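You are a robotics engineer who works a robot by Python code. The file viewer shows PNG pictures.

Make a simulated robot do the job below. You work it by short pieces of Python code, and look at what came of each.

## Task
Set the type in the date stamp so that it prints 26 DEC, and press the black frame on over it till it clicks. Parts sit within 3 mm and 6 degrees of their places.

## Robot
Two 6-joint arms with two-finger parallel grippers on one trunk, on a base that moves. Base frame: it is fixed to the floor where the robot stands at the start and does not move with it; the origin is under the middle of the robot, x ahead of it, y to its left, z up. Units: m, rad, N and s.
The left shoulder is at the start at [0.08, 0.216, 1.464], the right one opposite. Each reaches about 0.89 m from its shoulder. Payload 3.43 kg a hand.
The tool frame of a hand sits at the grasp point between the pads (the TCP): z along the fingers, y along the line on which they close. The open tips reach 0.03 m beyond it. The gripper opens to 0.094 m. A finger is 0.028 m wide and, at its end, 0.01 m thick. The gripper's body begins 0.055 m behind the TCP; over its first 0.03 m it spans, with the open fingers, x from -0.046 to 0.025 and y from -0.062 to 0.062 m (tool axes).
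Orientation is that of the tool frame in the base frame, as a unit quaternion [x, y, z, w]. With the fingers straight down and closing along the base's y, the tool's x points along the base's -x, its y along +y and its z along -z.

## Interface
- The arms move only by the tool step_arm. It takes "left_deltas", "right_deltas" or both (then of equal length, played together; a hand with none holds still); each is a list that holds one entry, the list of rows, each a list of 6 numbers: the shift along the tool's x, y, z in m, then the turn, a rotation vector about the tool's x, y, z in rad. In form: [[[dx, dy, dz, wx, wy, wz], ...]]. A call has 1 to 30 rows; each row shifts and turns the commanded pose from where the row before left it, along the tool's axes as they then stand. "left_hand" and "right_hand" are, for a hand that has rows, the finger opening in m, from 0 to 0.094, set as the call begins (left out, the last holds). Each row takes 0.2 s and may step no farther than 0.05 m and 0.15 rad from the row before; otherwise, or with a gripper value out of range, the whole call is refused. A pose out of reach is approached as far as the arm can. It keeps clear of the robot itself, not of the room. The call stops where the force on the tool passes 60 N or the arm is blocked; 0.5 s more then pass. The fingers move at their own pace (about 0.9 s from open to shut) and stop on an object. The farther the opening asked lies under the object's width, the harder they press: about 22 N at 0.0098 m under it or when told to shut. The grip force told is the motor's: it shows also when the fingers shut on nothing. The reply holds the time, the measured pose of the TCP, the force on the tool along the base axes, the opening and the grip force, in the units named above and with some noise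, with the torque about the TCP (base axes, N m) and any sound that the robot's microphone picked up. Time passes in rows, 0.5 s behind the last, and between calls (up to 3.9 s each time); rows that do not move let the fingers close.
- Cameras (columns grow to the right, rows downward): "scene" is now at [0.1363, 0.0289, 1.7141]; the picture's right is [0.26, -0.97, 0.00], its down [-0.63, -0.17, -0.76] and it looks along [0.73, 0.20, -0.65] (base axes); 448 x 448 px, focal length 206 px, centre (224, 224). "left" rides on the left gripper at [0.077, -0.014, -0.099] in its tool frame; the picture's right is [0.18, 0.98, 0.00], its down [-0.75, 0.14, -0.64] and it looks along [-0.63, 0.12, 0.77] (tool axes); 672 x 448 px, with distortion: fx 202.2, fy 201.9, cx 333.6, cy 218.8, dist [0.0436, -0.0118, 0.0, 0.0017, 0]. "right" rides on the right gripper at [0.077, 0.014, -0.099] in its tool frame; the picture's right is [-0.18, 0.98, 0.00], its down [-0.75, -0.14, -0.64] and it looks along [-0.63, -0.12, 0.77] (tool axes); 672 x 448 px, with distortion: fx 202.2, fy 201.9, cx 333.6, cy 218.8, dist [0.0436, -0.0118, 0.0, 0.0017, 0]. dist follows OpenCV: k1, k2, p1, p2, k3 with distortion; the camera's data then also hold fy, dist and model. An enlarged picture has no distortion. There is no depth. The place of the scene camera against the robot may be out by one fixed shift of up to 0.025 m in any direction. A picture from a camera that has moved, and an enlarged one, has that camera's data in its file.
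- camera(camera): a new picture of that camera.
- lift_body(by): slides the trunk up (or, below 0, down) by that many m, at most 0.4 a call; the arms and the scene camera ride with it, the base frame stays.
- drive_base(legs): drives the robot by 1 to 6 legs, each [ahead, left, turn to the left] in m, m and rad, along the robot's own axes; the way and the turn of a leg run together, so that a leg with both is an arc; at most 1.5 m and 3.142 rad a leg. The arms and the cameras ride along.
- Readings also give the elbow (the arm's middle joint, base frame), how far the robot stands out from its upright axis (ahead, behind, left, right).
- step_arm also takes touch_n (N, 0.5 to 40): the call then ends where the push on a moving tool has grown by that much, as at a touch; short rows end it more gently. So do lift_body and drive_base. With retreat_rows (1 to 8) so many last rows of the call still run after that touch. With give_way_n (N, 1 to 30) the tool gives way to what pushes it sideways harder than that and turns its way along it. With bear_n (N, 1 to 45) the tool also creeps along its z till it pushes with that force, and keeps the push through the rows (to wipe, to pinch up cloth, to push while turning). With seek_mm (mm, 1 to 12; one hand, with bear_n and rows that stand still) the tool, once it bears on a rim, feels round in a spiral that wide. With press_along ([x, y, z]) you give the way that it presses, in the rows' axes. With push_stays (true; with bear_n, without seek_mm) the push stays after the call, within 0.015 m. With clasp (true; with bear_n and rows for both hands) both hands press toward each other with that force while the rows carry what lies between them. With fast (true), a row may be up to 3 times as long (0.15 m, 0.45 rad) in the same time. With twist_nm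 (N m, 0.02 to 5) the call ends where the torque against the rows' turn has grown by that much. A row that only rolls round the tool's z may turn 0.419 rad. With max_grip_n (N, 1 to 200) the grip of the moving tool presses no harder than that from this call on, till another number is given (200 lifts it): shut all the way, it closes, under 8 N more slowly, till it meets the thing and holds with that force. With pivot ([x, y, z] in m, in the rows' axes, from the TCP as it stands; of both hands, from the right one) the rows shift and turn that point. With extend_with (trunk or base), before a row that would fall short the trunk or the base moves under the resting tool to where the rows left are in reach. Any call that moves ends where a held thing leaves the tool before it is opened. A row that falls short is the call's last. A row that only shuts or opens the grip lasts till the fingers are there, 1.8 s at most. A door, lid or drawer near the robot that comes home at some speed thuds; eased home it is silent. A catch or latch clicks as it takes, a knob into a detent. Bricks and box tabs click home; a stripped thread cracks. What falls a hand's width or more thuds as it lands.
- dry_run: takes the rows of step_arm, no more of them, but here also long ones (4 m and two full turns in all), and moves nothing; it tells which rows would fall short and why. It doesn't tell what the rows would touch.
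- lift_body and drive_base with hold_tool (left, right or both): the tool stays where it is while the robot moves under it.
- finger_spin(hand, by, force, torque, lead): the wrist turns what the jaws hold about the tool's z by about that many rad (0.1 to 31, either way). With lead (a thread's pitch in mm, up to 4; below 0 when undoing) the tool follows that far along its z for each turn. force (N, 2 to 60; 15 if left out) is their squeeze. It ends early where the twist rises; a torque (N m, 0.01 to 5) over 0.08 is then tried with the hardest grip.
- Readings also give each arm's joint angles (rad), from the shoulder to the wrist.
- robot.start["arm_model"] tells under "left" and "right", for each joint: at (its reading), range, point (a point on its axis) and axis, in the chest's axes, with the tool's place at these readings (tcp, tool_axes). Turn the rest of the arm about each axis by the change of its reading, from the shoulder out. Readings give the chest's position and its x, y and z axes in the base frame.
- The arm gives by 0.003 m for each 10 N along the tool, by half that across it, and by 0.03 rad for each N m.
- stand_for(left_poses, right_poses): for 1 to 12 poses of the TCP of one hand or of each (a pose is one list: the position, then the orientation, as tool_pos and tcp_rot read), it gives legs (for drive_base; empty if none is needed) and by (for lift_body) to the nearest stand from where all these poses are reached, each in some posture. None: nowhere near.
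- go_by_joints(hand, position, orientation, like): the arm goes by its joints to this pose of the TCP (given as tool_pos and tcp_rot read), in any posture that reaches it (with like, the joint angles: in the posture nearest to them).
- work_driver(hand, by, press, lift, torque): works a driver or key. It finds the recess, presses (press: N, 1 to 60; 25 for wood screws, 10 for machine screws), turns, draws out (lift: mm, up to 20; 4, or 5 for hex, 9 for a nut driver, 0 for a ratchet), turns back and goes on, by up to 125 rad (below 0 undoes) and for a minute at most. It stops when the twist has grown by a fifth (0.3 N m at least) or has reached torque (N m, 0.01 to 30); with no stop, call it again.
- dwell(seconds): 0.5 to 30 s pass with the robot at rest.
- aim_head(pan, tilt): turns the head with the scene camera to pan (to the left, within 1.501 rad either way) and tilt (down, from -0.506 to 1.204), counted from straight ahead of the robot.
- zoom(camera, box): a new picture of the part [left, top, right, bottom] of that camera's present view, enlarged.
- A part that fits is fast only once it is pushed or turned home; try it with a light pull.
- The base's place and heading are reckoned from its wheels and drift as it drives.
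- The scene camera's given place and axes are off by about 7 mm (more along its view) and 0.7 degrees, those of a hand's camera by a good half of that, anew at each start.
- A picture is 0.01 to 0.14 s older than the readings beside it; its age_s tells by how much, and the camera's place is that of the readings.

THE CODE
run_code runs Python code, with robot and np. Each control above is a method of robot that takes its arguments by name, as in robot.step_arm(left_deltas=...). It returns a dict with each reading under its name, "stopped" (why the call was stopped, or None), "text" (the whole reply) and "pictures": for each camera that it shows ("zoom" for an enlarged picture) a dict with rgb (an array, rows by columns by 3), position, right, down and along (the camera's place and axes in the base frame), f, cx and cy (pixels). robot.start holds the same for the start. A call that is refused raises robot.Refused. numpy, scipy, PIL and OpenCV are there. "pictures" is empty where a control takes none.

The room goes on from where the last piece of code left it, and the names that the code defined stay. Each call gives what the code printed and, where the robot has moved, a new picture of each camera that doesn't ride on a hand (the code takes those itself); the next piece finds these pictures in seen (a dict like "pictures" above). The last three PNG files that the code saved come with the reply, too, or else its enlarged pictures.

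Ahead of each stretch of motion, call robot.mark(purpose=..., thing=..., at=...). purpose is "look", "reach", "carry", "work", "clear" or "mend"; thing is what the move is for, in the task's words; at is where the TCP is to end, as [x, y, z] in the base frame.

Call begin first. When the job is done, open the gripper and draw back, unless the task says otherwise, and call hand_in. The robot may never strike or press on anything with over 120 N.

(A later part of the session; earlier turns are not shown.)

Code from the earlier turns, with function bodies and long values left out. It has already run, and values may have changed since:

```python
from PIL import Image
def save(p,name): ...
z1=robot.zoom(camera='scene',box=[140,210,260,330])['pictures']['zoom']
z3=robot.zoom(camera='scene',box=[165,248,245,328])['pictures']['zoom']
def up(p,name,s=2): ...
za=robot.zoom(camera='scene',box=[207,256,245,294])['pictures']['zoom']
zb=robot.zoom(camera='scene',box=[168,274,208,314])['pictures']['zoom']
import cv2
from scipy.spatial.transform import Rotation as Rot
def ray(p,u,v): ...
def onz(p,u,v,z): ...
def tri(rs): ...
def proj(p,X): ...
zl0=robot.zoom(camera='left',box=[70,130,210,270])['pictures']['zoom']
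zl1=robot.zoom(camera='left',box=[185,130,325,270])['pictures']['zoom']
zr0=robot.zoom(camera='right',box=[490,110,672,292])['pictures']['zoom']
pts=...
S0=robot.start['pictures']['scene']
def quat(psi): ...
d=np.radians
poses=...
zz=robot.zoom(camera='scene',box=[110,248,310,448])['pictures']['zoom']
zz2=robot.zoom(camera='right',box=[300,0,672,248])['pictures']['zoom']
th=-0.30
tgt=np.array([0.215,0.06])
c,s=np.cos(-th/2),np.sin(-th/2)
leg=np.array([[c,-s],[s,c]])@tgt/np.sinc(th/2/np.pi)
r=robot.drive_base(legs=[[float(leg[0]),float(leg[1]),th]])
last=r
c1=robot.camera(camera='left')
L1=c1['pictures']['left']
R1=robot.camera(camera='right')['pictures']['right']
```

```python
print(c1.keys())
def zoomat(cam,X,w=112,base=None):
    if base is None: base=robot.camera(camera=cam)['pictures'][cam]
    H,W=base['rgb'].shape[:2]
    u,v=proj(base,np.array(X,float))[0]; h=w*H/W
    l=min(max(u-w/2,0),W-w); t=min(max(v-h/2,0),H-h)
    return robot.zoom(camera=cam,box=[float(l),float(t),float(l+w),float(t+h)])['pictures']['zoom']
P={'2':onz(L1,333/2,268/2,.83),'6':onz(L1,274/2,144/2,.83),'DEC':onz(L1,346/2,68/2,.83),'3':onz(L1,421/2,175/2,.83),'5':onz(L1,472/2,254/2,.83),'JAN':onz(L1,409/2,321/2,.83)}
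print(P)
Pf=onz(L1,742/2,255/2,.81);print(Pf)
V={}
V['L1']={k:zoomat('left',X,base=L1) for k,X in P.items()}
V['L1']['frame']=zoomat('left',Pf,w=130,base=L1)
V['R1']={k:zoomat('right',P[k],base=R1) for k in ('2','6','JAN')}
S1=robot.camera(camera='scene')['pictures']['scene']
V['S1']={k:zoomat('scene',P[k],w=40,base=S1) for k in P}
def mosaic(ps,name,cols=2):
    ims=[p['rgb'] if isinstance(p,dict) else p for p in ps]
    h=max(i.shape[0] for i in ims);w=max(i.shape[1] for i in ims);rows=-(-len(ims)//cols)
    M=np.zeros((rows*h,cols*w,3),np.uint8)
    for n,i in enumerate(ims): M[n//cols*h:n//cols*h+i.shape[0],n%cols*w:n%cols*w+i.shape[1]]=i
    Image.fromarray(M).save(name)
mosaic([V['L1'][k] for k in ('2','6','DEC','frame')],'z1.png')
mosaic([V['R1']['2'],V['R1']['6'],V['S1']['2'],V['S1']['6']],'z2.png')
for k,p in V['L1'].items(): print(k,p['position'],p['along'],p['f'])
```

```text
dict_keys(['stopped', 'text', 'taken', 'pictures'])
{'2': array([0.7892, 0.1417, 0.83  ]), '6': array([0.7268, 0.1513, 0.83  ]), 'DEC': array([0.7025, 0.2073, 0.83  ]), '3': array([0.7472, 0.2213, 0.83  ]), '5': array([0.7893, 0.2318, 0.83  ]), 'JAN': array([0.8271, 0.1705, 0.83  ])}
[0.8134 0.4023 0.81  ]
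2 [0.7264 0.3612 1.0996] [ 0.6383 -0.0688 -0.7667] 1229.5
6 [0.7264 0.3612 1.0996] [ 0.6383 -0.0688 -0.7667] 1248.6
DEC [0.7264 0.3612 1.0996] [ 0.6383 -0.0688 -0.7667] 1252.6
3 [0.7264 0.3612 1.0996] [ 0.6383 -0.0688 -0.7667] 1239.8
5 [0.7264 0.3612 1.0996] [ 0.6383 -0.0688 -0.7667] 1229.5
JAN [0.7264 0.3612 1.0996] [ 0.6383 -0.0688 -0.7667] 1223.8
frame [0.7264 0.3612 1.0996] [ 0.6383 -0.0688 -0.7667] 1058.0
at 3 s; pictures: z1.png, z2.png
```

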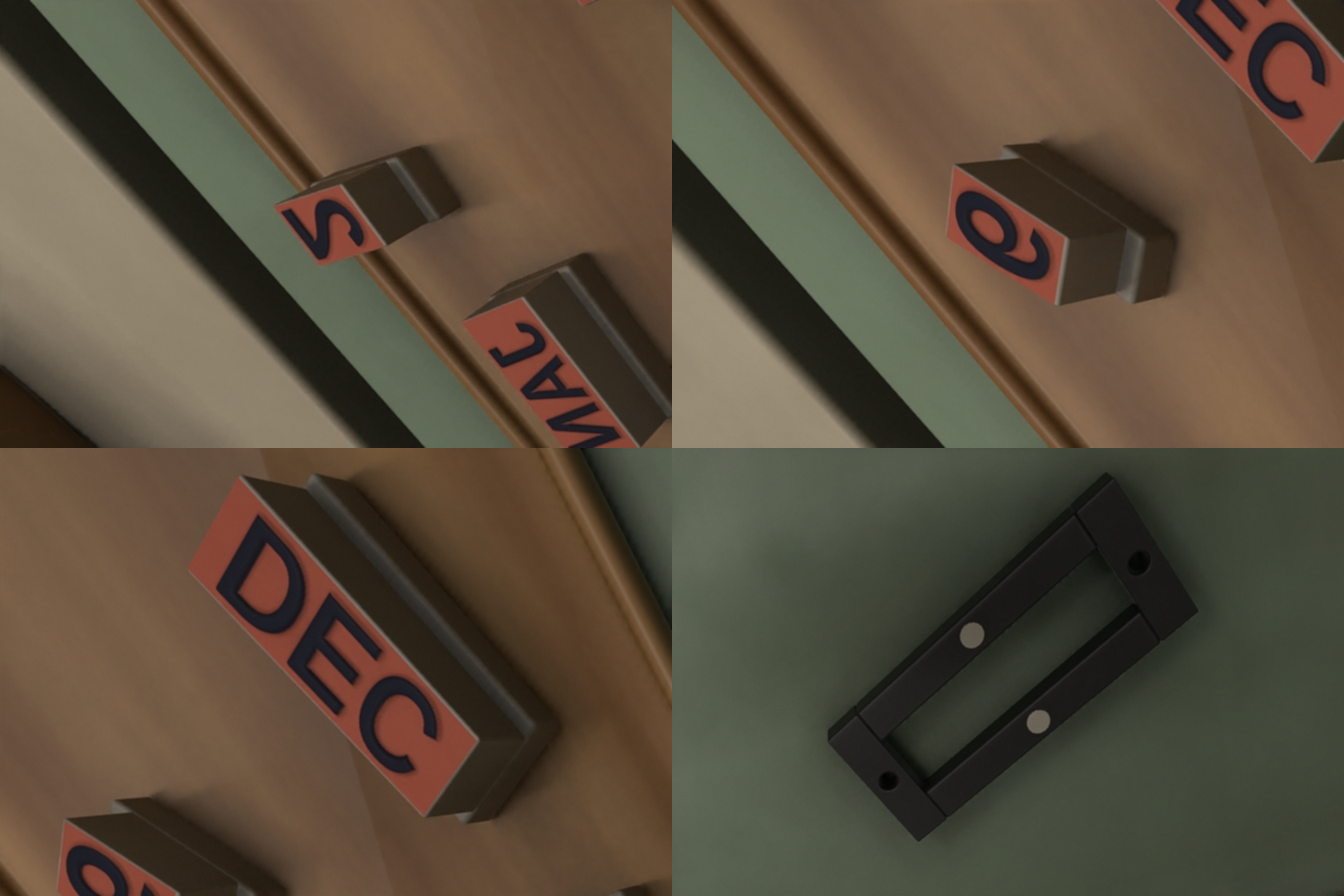

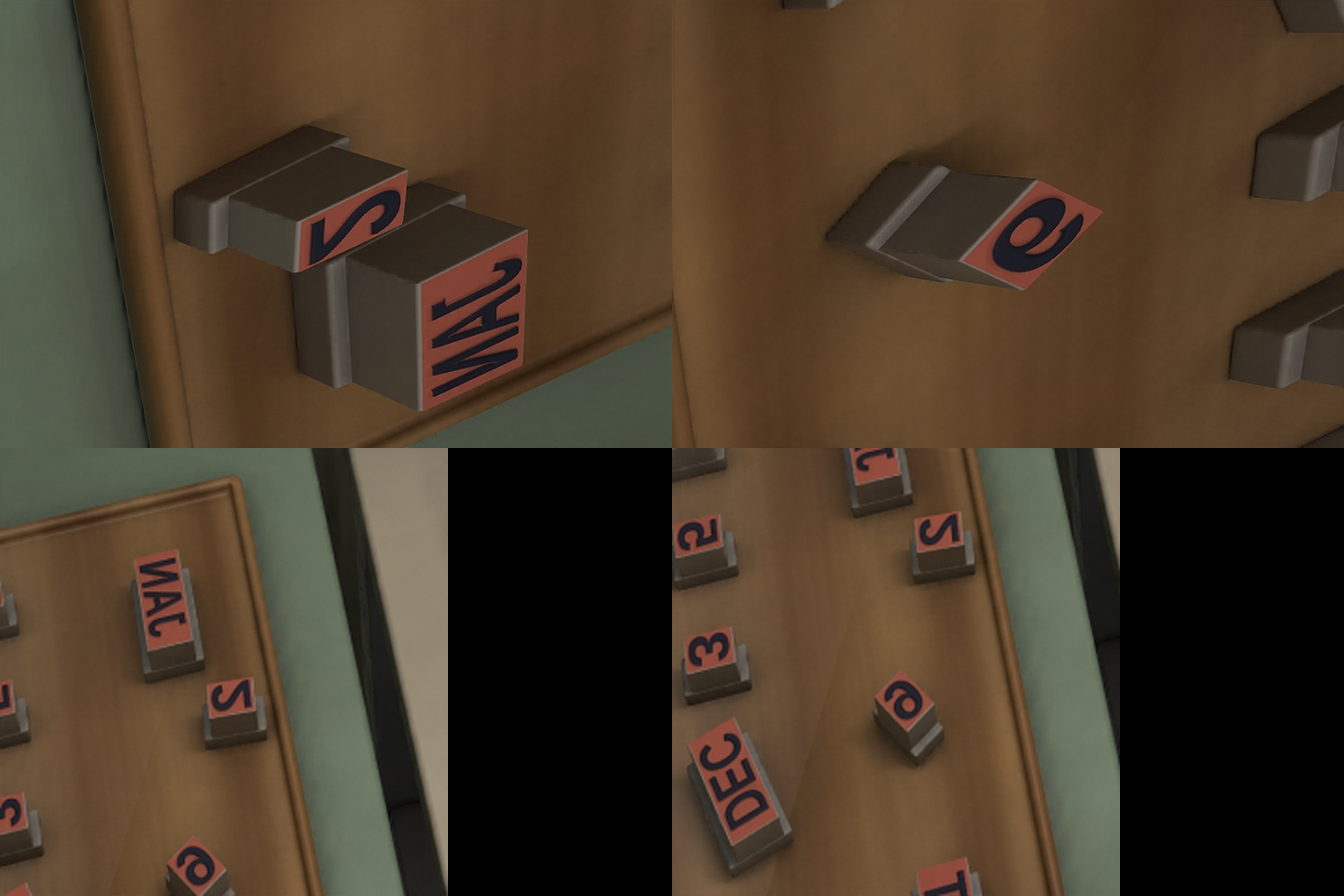

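```python
from scipy import ndimage as ndi
from scipy.optimize import least_squares
def redness(rgb):
    a=rgb.astype(float); return (a[...,0]-a[...,1]-1.0*(a[...,1]-a[...,2]))/(a[...,0]+20)
def facequad(p,uv=None,thr=0.26):
    rgb=p['rgb'];H,W=rgb.shape[:2]
    rd=cv2.GaussianBlur(redness(rgb),(0,0),0.8)
    m=(rd>thr).astype(np.uint8)
    a=rgb.astype(float)
    dark=((a[...,2]>a[...,1]+2)).astype(np.uint8)
    lab,n=ndi.label(cv2.morphologyEx(m|dark,cv2.MORPH_CLOSE,np.ones((5,5),np.uint8)))
    if uv is None: uv=(W/2,H/2)
    best=None
    for i in range(1,n+1):
        yy,xx=np.nonzero((lab==i)&(m>0))
        if len(xx)<150: continue
        dd=np.hypot(xx.mean()-uv[0],yy.mean()-uv[1])
        if best is None or dd<best[0]: best=(dd,xx,yy)
    _,xx,yy=best
    hull=cv2.convexHull(np.stack([xx,yy],1).astype(np.int32))
    for e in np.linspace(1,25,49):
        q=cv2.approxPolyDP(hull,e,True)[:,0].astype(float)
        if len(q)<=4: break
    diff=a[...,0]-a[...,1]
    for it in range(2):
        lines=[];cen=q.mean(0)
        for i in range(4):
            A,B=q[i],q[(i+1)%4];t=(B-A)/np.linalg.norm(B-A);nn=np.array([t[1],-t[0]])
            if nn@(A-cen)<0: nn=-nn
            E=[]
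            for s in np.linspace(.12,.88,30):
                o=np.arange(-4,4.01,.25);pp=(A+s*(B-A))[None]+o[:,None]*nn
                pr=ndi.map_coordinates(diff,[pp[:,1],pp[:,0]],order=1);g=-np.gradient(ndi.gaussian_filter1d(pr,3))
                E.append(pp[np.argmax(g)])
            l=cv2.fitLine(np.array(E,np.float32),cv2.DIST_HUBER,0,.01,.01)[:,0];lines.append((l[2:].astype(float),l[:2].astype(float)))
        qq=[]
        for i in range(4):
            (p0,d0),(p1,d1)=lines[i-1],lines[i];s=np.linalg.solve(np.stack([d0,-d1],1),p1-p0);qq.append(p0+s[0]*d0)
        q=np.array(qq)
    return q+0.5
def rectpose(X,ang0):
    c=X.mean(0);e=np.array([np.cos(ang0),np.sin(ang0)]);f=np.array([-e[1],e[0]])
    sg=np.stack([np.sign((X[:,:2]-c[:2])@e),np.sign((X[:,:2]-c[:2])@f)],1)
    u=(sg[:,0:1]*X[:,:2]).sum(0)/2;v=(sg[:,1:2]*X[:,:2]).sum(0)/2
    return c,np.degrees(np.arctan2(u[1],u[0])),np.degrees(np.arctan2(-v[0],v[1])),np.linalg.norm(u),np.linalg.norm(v),sg
A0={'2':13,'6':-42,'DEC':30,'3':13,'5':13,'JAN':13}
for vn in V:
    for k,p in V[vn].items():
        if k=='frame': continue
        try:
            q=facequad(p,proj(p,P[k])[0]+(np.array([10,10]) if vn=='S1' else 0));p['q']=q
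            X=np.array([onz(p,*a,.83) for a in q]);o=rectpose(X,np.radians(A0[k]));p['sg']=o[5]
            print(vn,k,o[0],np.round(o[1:5],4))
        except Exception as e: print(vn,k,'fail',e)
for k in ('2','6','JAN'):
    print(k,tri([ray(V[v][k],*V[v][k]['q'].mean(0)) for v in ('L1','R1')]))
p=V['L1']['frame']
F={n:onz(p,u-672,v-448,.81) for n,(u,v) in {'h1':(888,780),'h2':(1139,562),'c1':(829,743),'c2':(919,842),'c3':(1199,610),'c4':(1114,480),'w1':(882,739),'w2':(926,791),'w3':(1140,611),'w4':(1098,548),'d1':(972,635),'d2':(1038,721)}.items()}
for a,b in (('h1','h2'),('c1','c2'),('c2','c3'),('c3','c4'),('w1','w2'),('w2','w3'),('w3','w4'),('d1','d2')): 
    dd=F[b]-F[a];print(a,b,np.linalg.norm(dd).round(4),np.degrees(np.arctan2(dd[1],dd[0])).round(1),(F[a]+F[b])/2)
```

```text
L1 2 [0.7896 0.1406 0.83  ] [8.6717 8.5961 0.0129 0.0169]
L1 6 [0.7286 0.1493 0.83  ] [-43.6019 -43.846    0.0128   0.0167]
L1 DEC [0.7033 0.2069 0.83  ] [30.5378 30.7045  0.0386  0.0167]
L1 3 [0.7479 0.2212 0.83  ] [13.3068 13.3717  0.0129  0.0167]
L1 5 [0.7903 0.2312 0.83  ] [13.4589 13.2256  0.0129  0.0168]
L1 JAN [0.8292 0.1696 0.83  ] [13.4363 13.3256  0.0385  0.0168]
R1 2 [0.7907 0.1458 0.83  ] [8.6091 9.1162 0.0131 0.0171]
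R1 6 [0.7287 0.1549 0.83  ] [-43.7807 -43.6023   0.0131   0.0172]
R1 JAN [0.8308 0.1753 0.83  ] [13.2616 13.441   0.0391  0.0171]
S1 2 [0.7791 0.1384 0.83  ] [8.4652 8.4411 0.0133 0.0173]
S1 6 [0.7166 0.1475 0.83  ] [-44.2583 -44.0168   0.0132   0.0173]
S1 DEC [0.6909 0.2071 0.83  ] [30.3586 30.1194  0.0396  0.0173]
S1 3 [0.7367 0.2216 0.83  ] [13.2931 12.598   0.0133  0.0173]
S1 5 [0.7803 0.2317 0.83  ] [12.9339 12.5615  0.0134  0.0173]
S1 JAN [0.8199 0.1681 0.83  ] [13.1019 13.0676  0.0396  0.0173]
2 (array([0.7885, 0.1432, 0.8329]), [0.00031224461984183225, 0.00031224461984179165])
6 (array([0.7276, 0.152 , 0.8329]), [0.0008609548095250088, 0.0008609548095249016])
JAN (array([0.827 , 0.1718, 0.8333]), [0.00011484942919675081, 0.00011484942919686622])
h1 h2 0.08 126.3 [0.8154 0.4014 0.81  ]
c1 c2 0.0385 36.7 [0.8427 0.3654 0.81  ]
c2 c3 0.0905 126.6 [0.8312 0.4132 0.81  ]
c3 c4 0.0384 -142.7 [0.789  0.4379 0.81  ]
w1 w2 0.0193 35.7 [0.8355 0.3739 0.81  ]
w2 w3 0.0685 126.2 [0.8231 0.4072 0.81  ]
w3 w4 0.0191 -143.4 [0.7952 0.4291 0.81  ]
d1 d2 0.0291 36.5 [0.8157 0.4014 0.81  ]
at 3 s; pictures: none, as the robot has not moved
```

```python
Rm=np.array([[0.1849,0.9828,0],[-0.7538,0.1418,-0.6416],[-0.6306,0.1186,0.767]]).T
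U,_,Vt=np.linalg.svd(Rm);Rm=U@Vt; tm=np.array([0.077,-0.0142,-0.099])
def toolpose(p):
    Rc=np.stack([p['right'],p['down'],p['along']],1);U,_,Vt=np.linalg.svd(Rc);Rc=U@Vt
    Rt=Rc@Rm.T; return np.array(p['position'])-Rt@tm,Rt
def Rpsi(psi): return Rot.from_quat(quat(np.radians(psi))).as_matrix()
def yaw(Rt): return np.degrees(np.arctan2(-Rt[1,0],-Rt[0,0]))
def now():
    p=robot.camera(camera='left')['pictures']['left']; return (*toolpose(p),p)
from scipy.interpolate import BSpline
def plan(way,psi,v=0.16,w=0.55,nmin=2,start=None,rot=(0,1)):
    p0,R0=start if start is not None else now()[:2]
    C=np.array([p0]+[np.array(x,float) for x in way]);k=min(len(C)-1,2)
    kn=np.r_[[0]*k,np.linspace(0,1,len(C)-k+1),[1]*k];Q=BSpline(kn,C,k)(np.linspace(0,1,600))
    L=np.r_[0,np.cumsum(np.linalg.norm(np.diff(Q,axis=0),axis=1))]
    R1_=Rpsi(psi) if np.isscalar(psi) else psi
    rv=Rot.from_matrix(R0.T@R1_).as_rotvec()
    n=int(min(30,max(nmin,np.ceil(L[-1]/v/0.2*1.35),np.ceil(np.linalg.norm(rv)/w/0.2*1.25/(rot[1]-rot[0])))))
    def ease(t,a=0.25):
        t=np.clip(t,0,1);return np.where(t<a,t*t/(2*a),np.where(t>1-a,1-a-(1-t)**2/(2*a),t-a/2))/(1-a)
    t=np.arange(1,n+1)/n;s=ease(t);sr=ease((t-rot[0])/(rot[1]-rot[0]),0.2)
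    rows=[];pp,Rp=p0,R0
    for si,ri in zip(s,sr):
        pn=np.array([np.interp(si*L[-1],L,Q[:,j]) for j in range(3)]);Rn=R0@Rot.from_rotvec(rv*ri).as_matrix()
        rows.append([float(x) for x in np.r_[Rp.T@(pn-pp),Rot.from_matrix(Rp.T@Rn).as_rotvec()]]);pp,Rp=pn,Rn
    return rows
LOG=[]
def rep(r):
    global last,cur
    last=r;p,Rt,cur=now();LOG.append((r,p,Rt))
    extra=[l for l in r['text'].split('\n') if not l.startswith(('t:','left_','right_','trunk','robot x','stands','chest','head'))]
    print('stopped',r['stopped'],extra,'| pos',r['left_tool_pos'],'campos',p,'yaw %.2f'%yaw(Rt),'z',Rt[:,2],'F',r['left_contact_force'],'M',r['left_moment'],'open',r['left_opening'],'grip',r['left_grip_force'],'q',r['left_joint angles'],'chest',r['chest position'])
    return r
def go(way,psi,hand=None,kw={},**k):
    rows=plan(way,psi,**k);a=dict(left_deltas=[rows],**kw)
    if hand is not None:a['left_hand']=hand
    return rep(robot.step_arm(**a))
rows=plan([[0.789,0.142,0.96],[0.789,0.142,0.895]],8.7)
print(len(rows),robot.dry_run(left_deltas=[rows])['text'])
FT={}
FT['a94']=robot.zoom(camera='left',box=[190,145,302,220])['pictures']['zoom']
FT['b94']=robot.zoom(camera='left',box=[350,170,462,245])['pictures']['zoom']
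def bright(p,g=0.6): return (255*(p['rgb']/255.)**g).astype(np.uint8)
mosaic([bright(FT['a94']),bright(FT['b94'])],'z1.png')
```

```text
11 every row is in reach
at 3 s; pictures: scene, z1.png
```

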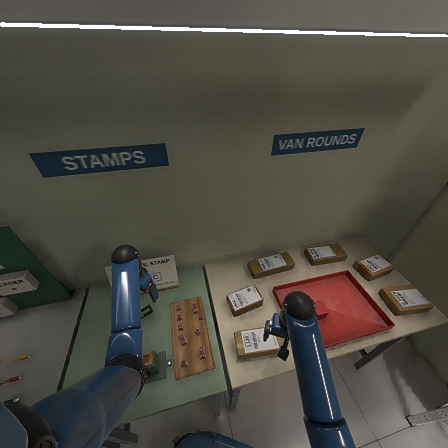

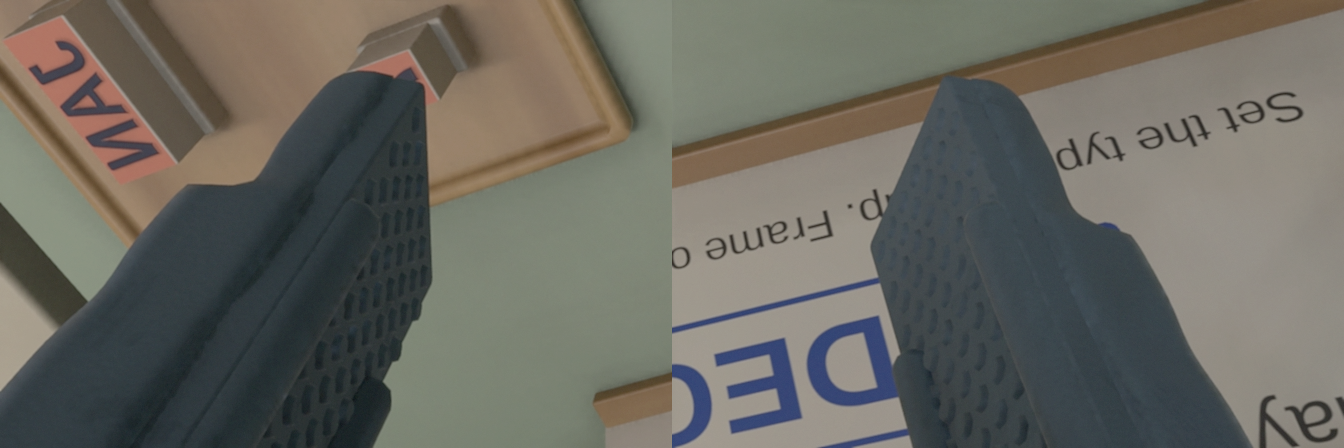

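```python
def toolray(p,u,v):
    t,Rt=toolpose(p);o,d=ray(p,u,v);return Rt.T@(o-t),Rt.T@d
def ony(p,u,v,y):
    o,d=toolray(p,u,v);return o+d*(y-o[1])/d[1]
def ontz(p,u,v,z):
    o,d=toolray(p,u,v);return o+d*(z-o[2])/d[2]
for n,(u,v) in (('a94',(425,84)),('a94',(433,281)),('b94',(944-672,76)),('b94',(870-672,247))): print(n,ontz(FT[n],u,v,0.03))
robot.mark(purpose='reach',thing='type 2',at=[0.789,0.142,0.85])
r=go([[0.789,0.142,0.96],[0.789,0.142,0.885]],8.7,hand=0.036)
L2=cur
V['L2']={k:zoomat('left',P[k],w=125,base=L2) for k in ('2','6','5','3')}
up(L2,'z1.png');mosaic(list(V['L2'].values()),'z2.png')
FT['36']=zoomat('left',LOG[-1][1]+[0,0,-0.03],base=L2)
V['R2']={'2':zoomat('right',P['2']+[0,0,.015],w=140)}
mosaic([bright(FT['36']),bright(V['R2']['2'])],'z3.png')
```

```text
a94 [ 0.013  -0.0508  0.03  ]
a94 [-0.0132 -0.0508  0.03  ]
b94 [0.0124 0.0425 0.03  ]
b94 [-0.0142  0.0425  0.03  ]
stopped None ["left joints allow a turn about the tool's z of: [3.316, -2.618]"] | pos [0.7889, 0.1428, 0.8855] campos [0.7891 0.1422 0.8836] yaw 8.82 z [ 0.0046  0.0021 -1.    ] F [0.4, 1.0, 0.3] M [-0.03, 0.01, -0.01] open 0.0361 grip 0.1 q [0.061, 0.251, 0.0, 1.332, -0.003, -1.581, 0.387] chest [0.2183, 0.0594, 1.4631]
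at 5 s; pictures: scene, z1.png, z2.png, z3.png
```

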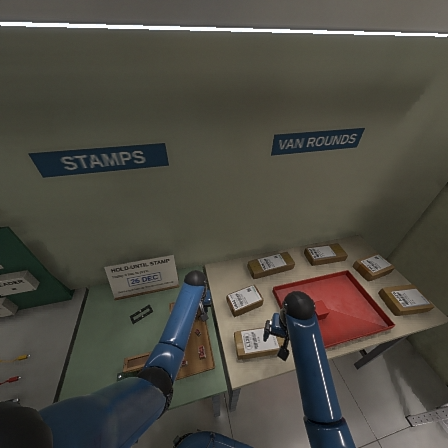

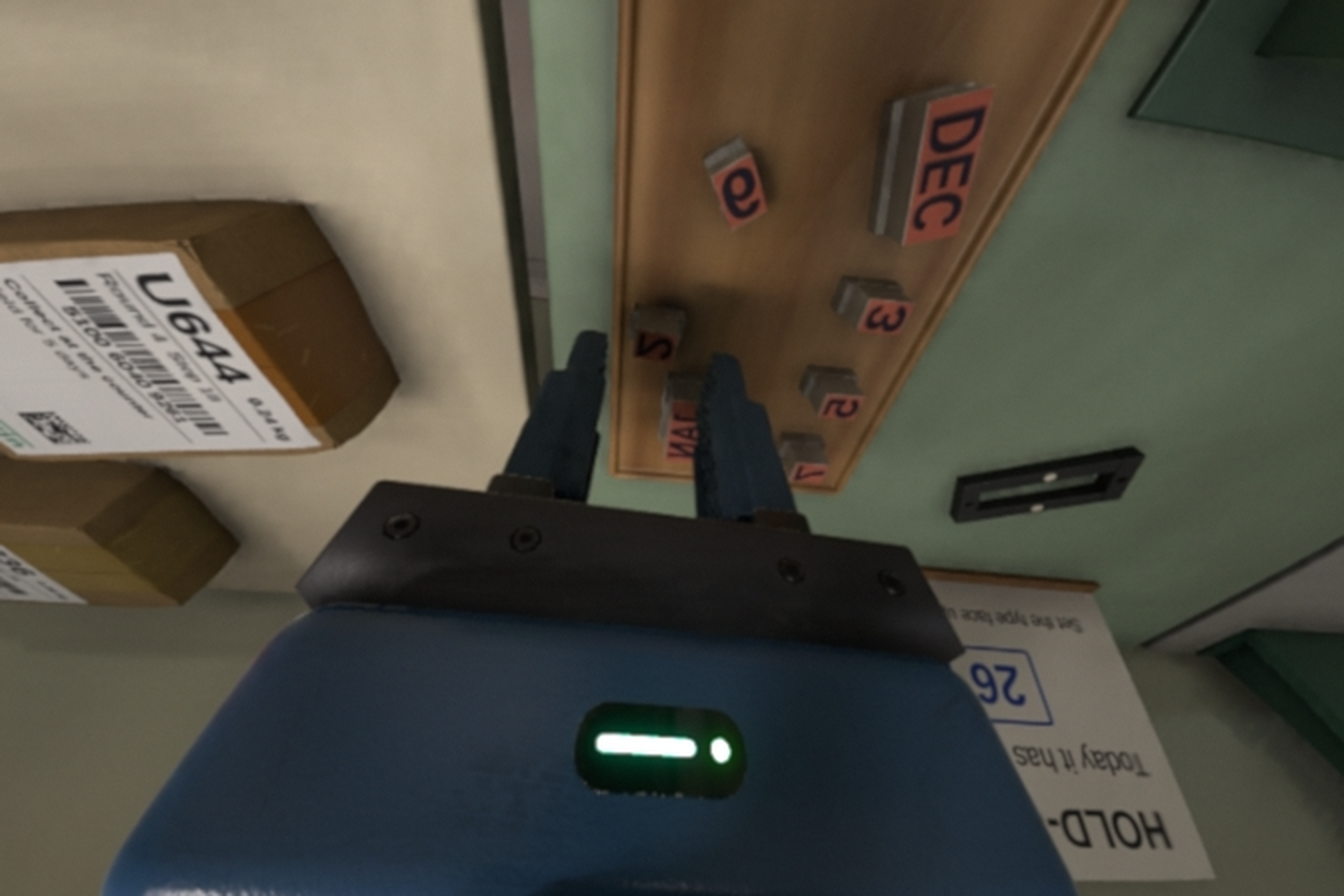

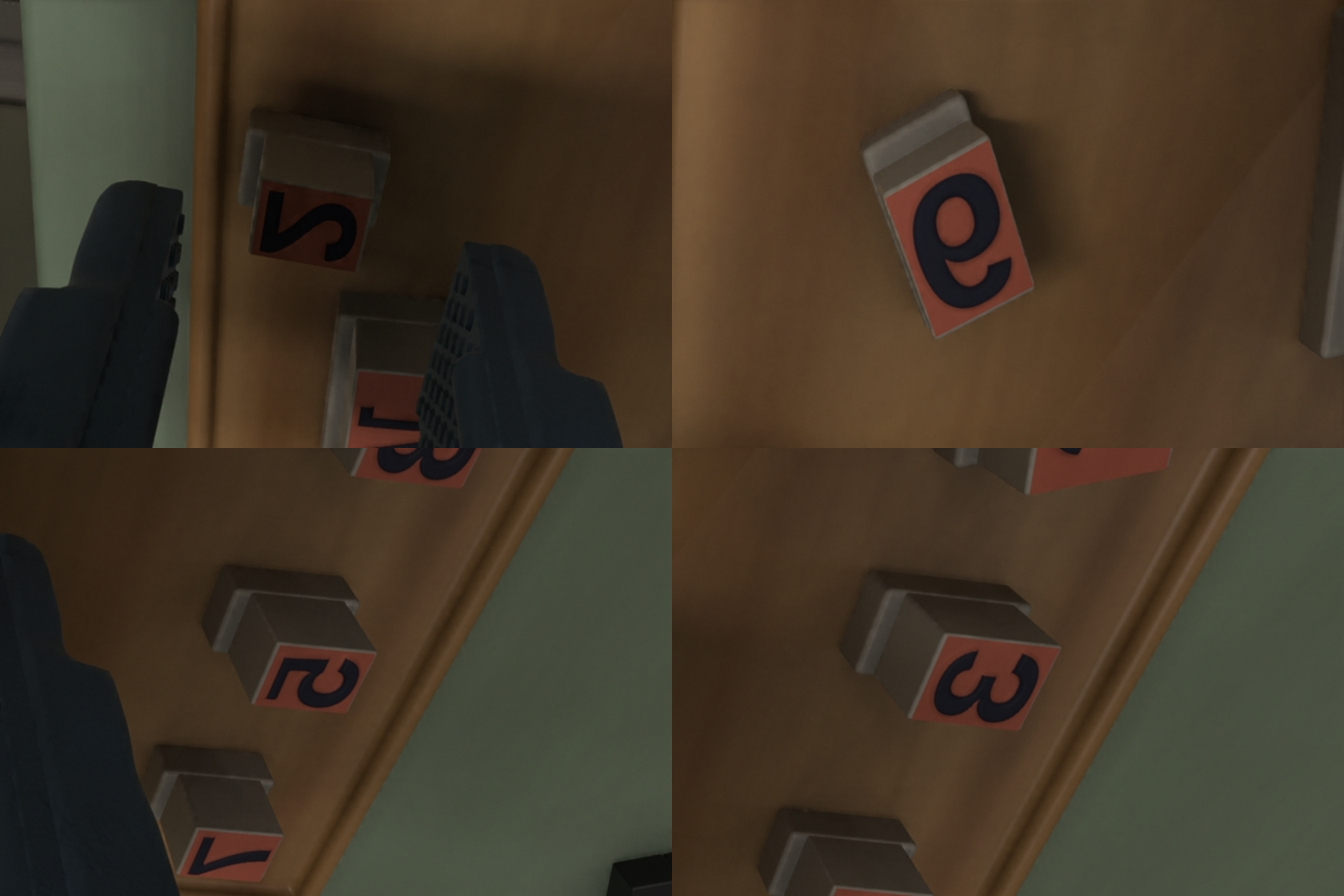

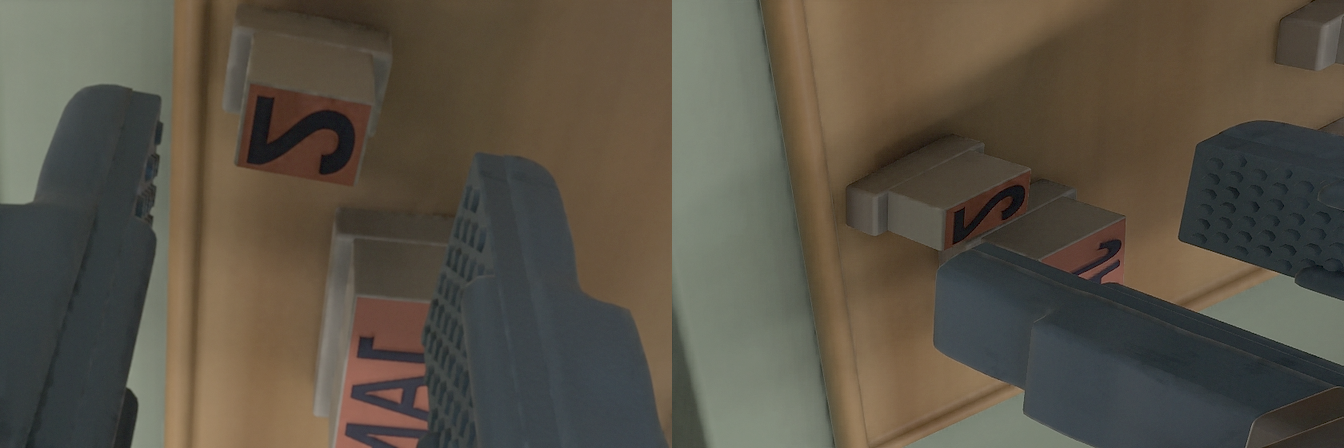

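```python
V['L2']['DEC']=zoomat('left',P['DEC'],w=160,base=L2)
def addq(vn,keys=None,z=.83):
    for k,p in V[vn].items():
        if k not in A0 or (keys and k not in keys): continue
        q=facequad(p,proj(p,P[k])[0]);p['q']=q
        X=np.array([onz(p,*a,z) for a in q]);o=rectpose(X,np.radians(A0[k]));p['sg']=o[5]
        print(vn,k,o[0],np.round(o[1:5],4),q.round(0).tolist())
addq('L2')
TIPS=[(FT['a94'],(425,84),1,-1,.0937),(FT['a94'],(433,281),-1,-1,.0937),(FT['b94'],(272,76),1,1,.0937),(FT['b94'],(198,247),-1,1,.0937),
      (FT['36'],(162,95),1,-1,.0361),(FT['36'],(473,152),1,1,.0361),(FT['36'],(421,335),-1,1,.0361)]
def corr(p,x):
    t,Rt=toolpose(p);Rc=Rt@Rot.from_rotvec(x[3:6]).as_matrix()@Rm
    q=dict(p);q['position']=t+Rt@(tm+x[:3]);q['right'],q['down'],q['along']=Rc.T;q['tool']=(t,Rt);return q
KEYS=['2','6','DEC','3','5','JAN']
def BA(views,show=True):
    def res(x):
        out=[];zt,hh,wd,wm,ta,td,tz=x[6:13]
        for vi,vn in enumerate(views):
            dv=x[31+3*vi:34+3*vi];out+=list(dv/0.0002)
            for k,p in V[vn].items():
                if 'q' not in p or k not in KEYS: continue
                i=KEYS.index(k);cx,cy,an=x[13+3*i:16+3*i];w=wm if len(k)==3 else wd
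                e=np.array([np.cos(an),np.sin(an),0]);f=np.array([-e[1],e[0],0])
                X=np.array([cx,cy,zt])+p['sg'][:,0:1]*e*w/2+p['sg'][:,1:2]*f*hh/2
                out+=list((proj(corr(p,x),X+dv)-p['q']).ravel()/1.0)
        for p,uv,sx,sy,op in TIPS:
            t,Rt=toolpose(p);out+=list((proj(corr(p,x),t+Rt@np.array([sx*ta,sy*(op/2+td),tz]))[0]-uv)/2.5)
        out+=list(x[:3]/0.004)+list(x[3:6]/0.007)+[(tz-0.03)/0.001]
        return np.array(out)
    x0=np.r_[np.zeros(6),.83,.017,.013,.039,.0135,0,.03,np.concatenate([[P[k][0],P[k][1],np.radians(A0[k])] for k in KEYS]),np.zeros(3*len(views))]
    s=least_squares(res,x0,x_scale=0.001);sd=np.sqrt(np.diag(np.linalg.inv(s.jac.T@s.jac)))
    print('rms',np.sqrt(np.mean(s.fun**2)),'mount',s.x[:6],'sd',sd[:6]);print('dims',s.x[6:13],sd[6:13],'dv',s.x[31:])
    for i,k in enumerate(KEYS): print(k,s.x[13+3*i:15+3*i],np.degrees(s.x[15+3*i]).round(2),sd[13+3*i:15+3*i])
    return s.x
xs=BA(['L1','L2']);CAL=xs[:6]
```

```text
L2 2 [0.8203 0.1617 0.83  ] [17.0333 19.4806  0.0157  0.0115] [[418.0, 443.0], [347.0, 449.0], [359.0, 371.0], [419.0, 377.0]]
L2 6 [0.7308 0.147  0.83  ] [-43.8629 -43.8201   0.0128   0.0167] [[362.0, 286.0], [264.0, 337.0], [213.0, 199.0], [317.0, 139.0]]
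L2 5 [0.7922 0.2285 0.83  ] [13.3413 12.8675  0.0128  0.0167] [[376.0, 206.0], [345.0, 266.0], [254.0, 257.0], [280.0, 197.0]]
L2 3 [0.7501 0.2186 0.83  ] [13.12   13.1023  0.0128  0.0167] [[388.0, 200.0], [346.0, 283.0], [239.0, 271.0], [276.0, 188.0]]
L2 DEC [0.7059 0.2047 0.83  ] [30.4314 30.3494  0.0383  0.0167] [[408.0, 63.0], [337.0, 366.0], [229.0, 386.0], [277.0, 93.0]]
rms 21.388726284979498 mount [-0.0263 -0.0044  0.0064 -0.0401  0.1398 -0.0729] sd [0.0004 0.0002 0.0013 0.0009 0.0013 0.0014]
dims [ 0.8197  0.0158  0.0124  0.0388  0.0108 -0.0037  0.0298] [0.0012 0.0001 0.0001 0.0001 0.0001 0.0002 0.001 ] dv [-0.001   0.0043 -0.0073  0.001  -0.0043  0.0073]
2 [0.8024 0.1636] 17.03 [0.0004 0.0003]
6 [0.7333 0.1546] -39.61 [0.0004 0.0003]
DEC [0.7034 0.2094] 33.97 [0.0004 0.0003]
3 [0.7473 0.2258] 17.12 [0.0004 0.0002]
5 [0.7873 0.2377] 16.53 [0.0004 0.0002]
JAN [0.8287 0.1902] 19.6 [0.0004 0.0003]
at 5 s; pictures: 053_zoom.png
```

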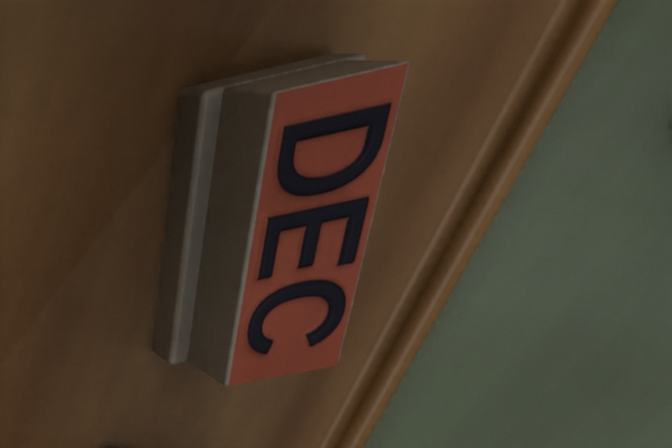

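```python
def refineq(p,q):
    a=p['rgb'].astype(float);diff=a[...,0]-a[...,1];q=np.array(q,float)-0.5
    for it in range(2):
        lines=[];cen=q.mean(0)
        for i in range(4):
            A,B=q[i],q[(i+1)%4];t=(B-A)/np.linalg.norm(B-A);nn=np.array([t[1],-t[0]])
            if nn@(A-cen)<0: nn=-nn
            E=[]
            for s in np.linspace(.12,.88,30):
                o=np.arange(-4,4.01,.25);pp=(A+s*(B-A))[None]+o[:,None]*nn
                pr=ndi.map_coordinates(diff,[pp[:,1],pp[:,0]],order=1);g=-np.gradient(ndi.gaussian_filter1d(pr,3))
                E.append(pp[np.argmax(g)])
            l=cv2.fitLine(np.array(E,np.float32),cv2.DIST_HUBER,0,.01,.01)[:,0];lines.append((l[2:].astype(float),l[:2].astype(float)))
        qq=[]
        for i in range(4):
            (p0,d0),(p1,d1)=lines[i-1],lines[i];s=np.linalg.solve(np.stack([d0,-d1],1),p1-p0);qq.append(p0+s[0]*d0)
        q=np.array(qq)
    return q+0.5
def setq(p,q,k):
    p['q']=refineq(p,q);X=np.array([onz(p,*a,.83) for a in p['q']]);o=rectpose(X,np.radians(A0[k]));p['sg']=o[5];print(k,o[:5],p['q'])
setq(V['L2']['2'],[(261,180),(372,199),(357,272),(250,254)],'2')
xs=BA(['L1','L2']);CAL=xs[:6]
def boxes_type(w,H=0.024,fh=0.008,fw=0.022,bw=0.0168):
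    return [(-w/2,w/2,-bw/2,bw/2,-(H-fh),0),(-w/2,w/2,-fw/2,fw/2,-H,-(H-fh))]
def draw(p,items,g=0.6,s=1):
    im=bright(p,g).copy();pc=corr(p,CAL)
    if s!=1: im=cv2.resize(im,None,fx=s,fy=s,interpolation=cv2.INTER_CUBIC)
    for (c,Rw,bs,col) in items:
        if np.isscalar(Rw): Rw=Rot.from_euler('z',Rw,degrees=True).as_matrix()
        for b in bs:
            X=np.array([[b[i],b[2+j],b[4+k]] for i in (0,1) for j in (0,1) for k in (0,1)])@Rw.T+c
            uv=(proj(pc,X)*s-0.5)*16
            for i in range(8):
                for m in (1,2,4):
                    if not i&m: cv2.line(im,tuple(int(v) for v in uv[i]),tuple(int(v) for v in uv[i|m]),col,1,cv2.LINE_AA,4)
    return im
def pose(k):
    i=KEYS.index(k);return np.array([xs[13+3*i],xs[14+3*i],xs[6]]),np.degrees(xs[15+3*i])
mosaic([draw(V[v][k],[(*pose(k),boxes_type(xs[9] if len(k)==3 else xs[8]),(0,255,0))]) for v,k in (('L2','2'),('L2','3'),('L1','6'),('L1','DEC'))],'z1.png')
```

```text
2 (array([0.7912, 0.1381, 0.83  ]), np.float64(8.590909197579423), np.float64(8.205474055836632), np.float64(0.012628864252347946), np.float64(0.01661082210283146)) [[262.5724 180.0066]
 [371.7584 199.6276]
 [355.1335 272.6179]
 [251.1942 253.8496]]
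rms 0.4284673110683308 mount [ 0.0025  0.0042 -0.002   0.0023 -0.0037 -0.0025] sd [0.0007 0.0002 0.0014 0.0009 0.0013 0.0014]
dims [0.8297 0.0169 0.013  0.039  0.0136 0.0006 0.0301] [0.0013 0.0001 0.0001 0.0001 0.0002 0.0003 0.001 ] dv [ 0.0001 -0.0001  0.0002 -0.0001  0.0001 -0.0002]
2 [0.7902 0.1422] 8.6 [0.0006 0.0003]
6 [0.7286 0.1509] -43.66 [0.0006 0.0003]
DEC [0.703  0.2093] 30.65 [0.0007 0.0003]
3 [0.748  0.2238] 13.4 [0.0006 0.0002]
5 [0.7908 0.234 ] 13.36 [0.0006 0.0002]
JAN [0.8303 0.1716] 13.48 [0.0006 0.0003]
at 5 s; pictures: z1.png
```

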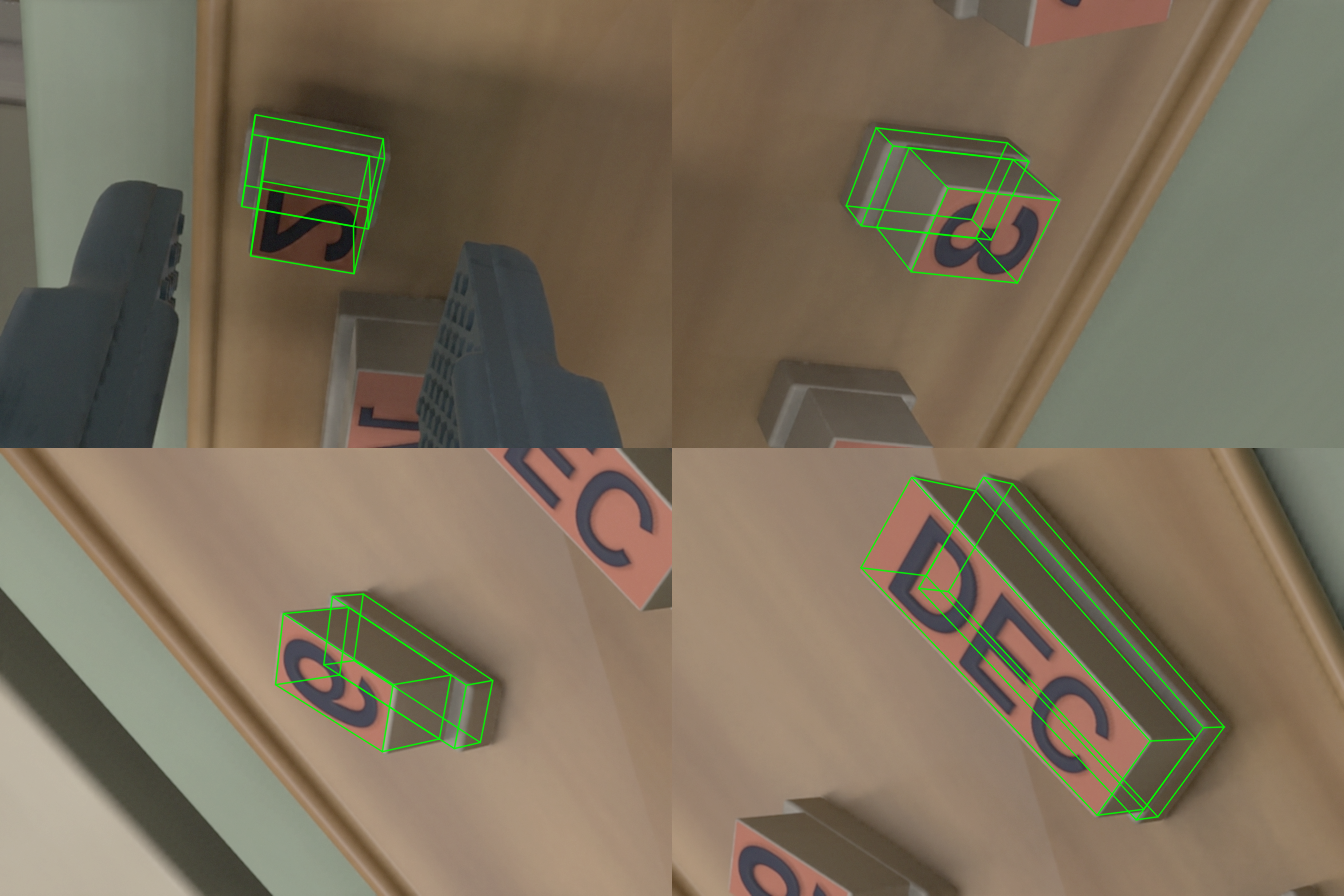

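```python
def dirv(a): return np.array([np.cos(np.radians(a)),np.sin(np.radians(a)),0])
Z=np.array([0,0,1.])
c,a=pose('2');g=c+0.0025*dirv(a)+Z*(0.03-0.0125)
robot.mark(purpose='reach',thing='type 2',at=g.tolist())
r=go([g+Z*0.018,g],a,v=0.06)
V['L3']={'2':zoomat('left',P['2'],base=cur),'6':zoomat('left',P['6'],w=140,base=cur),'3':zoomat('left',P['3'],w=140,base=cur)}
rr=zoomat('right',P['2'],w=120)
mosaic([draw(V['L3']['2'],[(*pose('2'),boxes_type(.0136,.0255,.008,.0236,.0176),(0,255,0))]),bright(V['L3']['2']),bright(rr),V['L3']['6']],'z1.png')
```

```text
stopped None ["left joints allow a turn about the tool's z of: [3.316, -2.618]"] | pos [0.7929, 0.1416, 0.8485] campos [0.793  0.1416 0.8477] yaw 8.41 z [-0.0065 -0.0015 -1.    ] F [0.9, 0.5, 0.4] M [-0.01, 0.03, 0.03] open 0.0361 grip 0.0 q [0.066, 0.286, 0.0, 1.168, 0.003, -1.459, 0.375] chest [0.2185, 0.0593, 1.4631]
at 7 s; pictures: scene, z1.png
```

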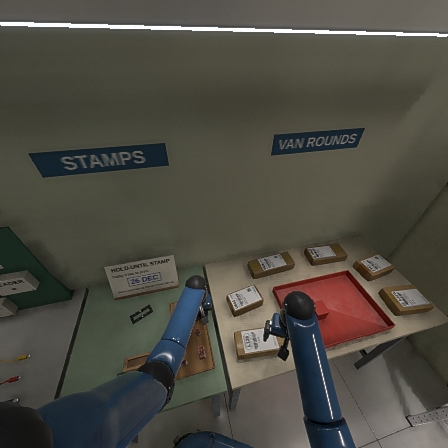

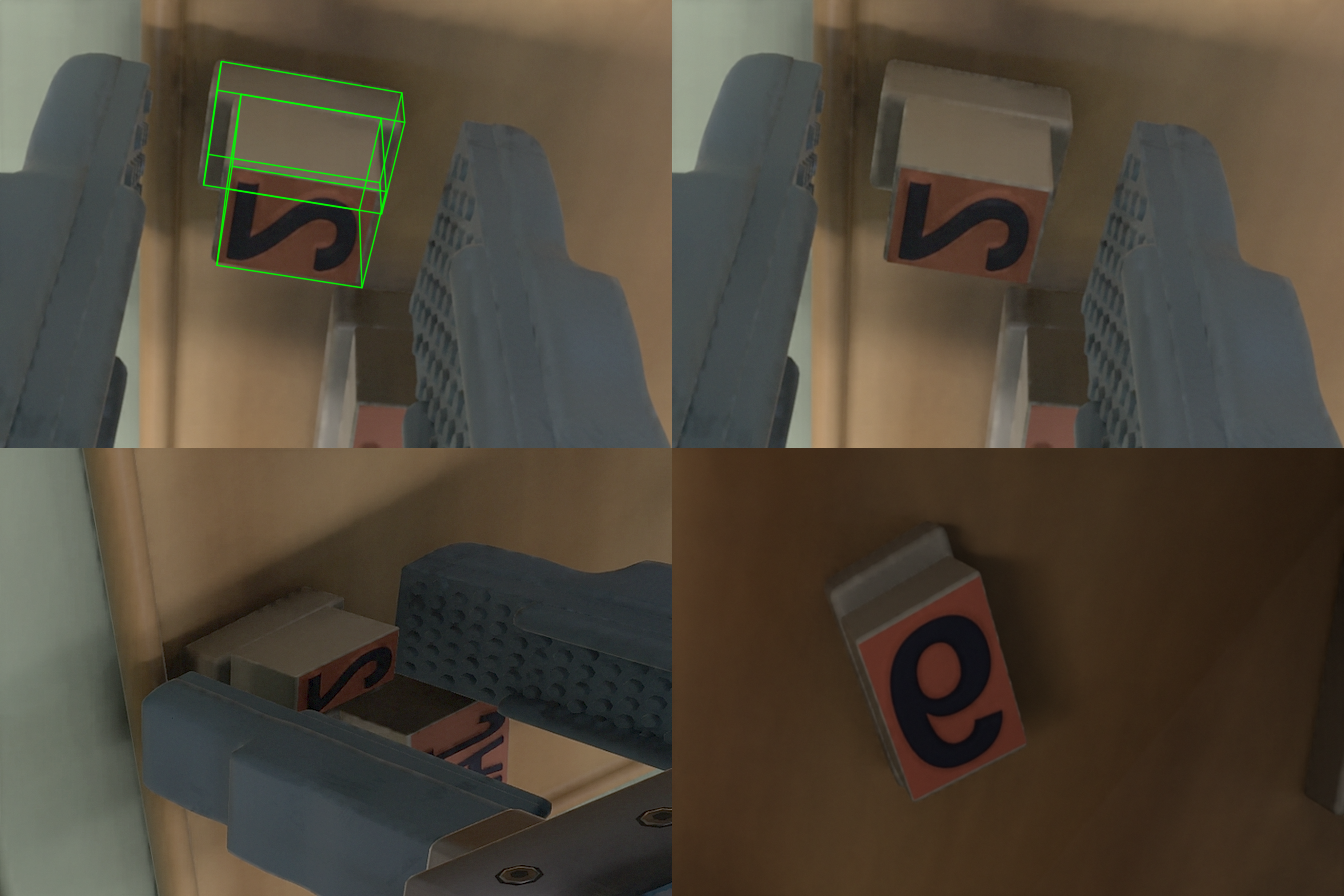

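```python
setq(V['L3']['2'],[(227,167),(378,193),(357,285),(215,260)],'2');addq('L3',['6','3'])
r=rep(robot.step_arm(left_deltas=[[[0.]*6]],left_hand=0.006))
H2=zoomat('left',P['2'],base=cur)
rr=zoomat('right',P['2'],w=120)
mosaic([bright(H2),bright(rr)],'z1.png')
xs=BA(['L1','L2','L3']);CAL=xs[:6]
# stamp from the start pictures (calibrated left camera)
for n,(u,v,z) in {'woodFL':(738/2,680/2,.892),'woodNL':(692/2,543/2,.892)}.items(): print(n,onz(corr(zl1,CAL),u,v,z))
print('DEC corner start',onz(corr(zl0,CAL),868/2,583/2,xs[6]),'now',[onz(corr(V['L2']['DEC'],CAL),*q,xs[6]) for q in V['L2']['DEC']['q']])
zs=zoomat('scene',[0.605,0.33,0.89],w=50);up(zs,'z2.png')
```

```text
2 (array([0.7913, 0.1373, 0.83  ]), np.float64(8.489584187042658), np.float64(8.28655462495167), np.float64(0.012622824452158595), np.float64(0.016606384156099045)) [[228.9452 167.7275]
 [377.3784 192.2366]
 [354.8363 283.9469]
 [214.5947 261.9697]]
L3 6 [0.7311 0.1461 0.83  ] [-43.9471 -43.8568   0.0127   0.0166] [[355.0, 295.0], [242.0, 352.0], [186.0, 197.0], [308.0, 128.0]]
L3 3 [0.7504 0.2177 0.83  ] [13.0817 13.0865  0.0127  0.0167] [[390.0, 200.0], [336.0, 285.0], [219.0, 274.0], [266.0, 187.0]]
stopped None ["left joints allow a turn about the tool's z of: [3.316, -2.618]"] | pos [0.7932, 0.1422, 0.8471] campos [0.7919 0.1427 0.8477] yaw 8.43 z [-0.0063 -0.0008 -1.    ] F [0.1, 0.4, -0.3] M [-0.01, 0.01, -0.01] open 0.017 grip 21.7 q [0.066, 0.288, 0.0, 1.164, 0.003, -1.457, 0.375] chest [0.2186, 0.0593, 1.4631]
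rms 0.4506258356823098 mount [ 0.0026  0.0043 -0.0021  0.0033 -0.004  -0.0025] sd [0.0006 0.0002 0.0014 0.0008 0.0012 0.0013]
dims [0.8297 0.017  0.013  0.039  0.0136 0.0007 0.0301] [0.0013 0.     0.     0.0001 0.0002 0.0003 0.001 ] dv [ 0.     -0.0001  0.0002 -0.0001  0.0004 -0.0002  0.     -0.0003  0.    ]
2 [0.7902 0.1418] 8.61 [0.0005 0.0002]
6 [0.7286 0.1506] -43.68 [0.0006 0.0002]
DEC [0.7029 0.2091] 30.66 [0.0006 0.0002]
3 [0.748  0.2235] 13.4 [0.0006 0.0002]
5 [0.7908 0.2337] 13.37 [0.0006 0.0002]
JAN [0.8304 0.1713] 13.5 [0.0005 0.0003]
woodFL [0.6213 0.3817 0.892 ]
woodNL [0.5822 0.3732 0.892 ]
DEC corner start [0.6805 0.2064 0.8297] now [array([0.6819, 0.2067, 0.8297]), array([0.7154, 0.2266, 0.8297]), array([0.724 , 0.212 , 0.8297]), array([0.6905, 0.1922, 0.8297])]
at 8 s; pictures: scene, z1.png, z2.png
```

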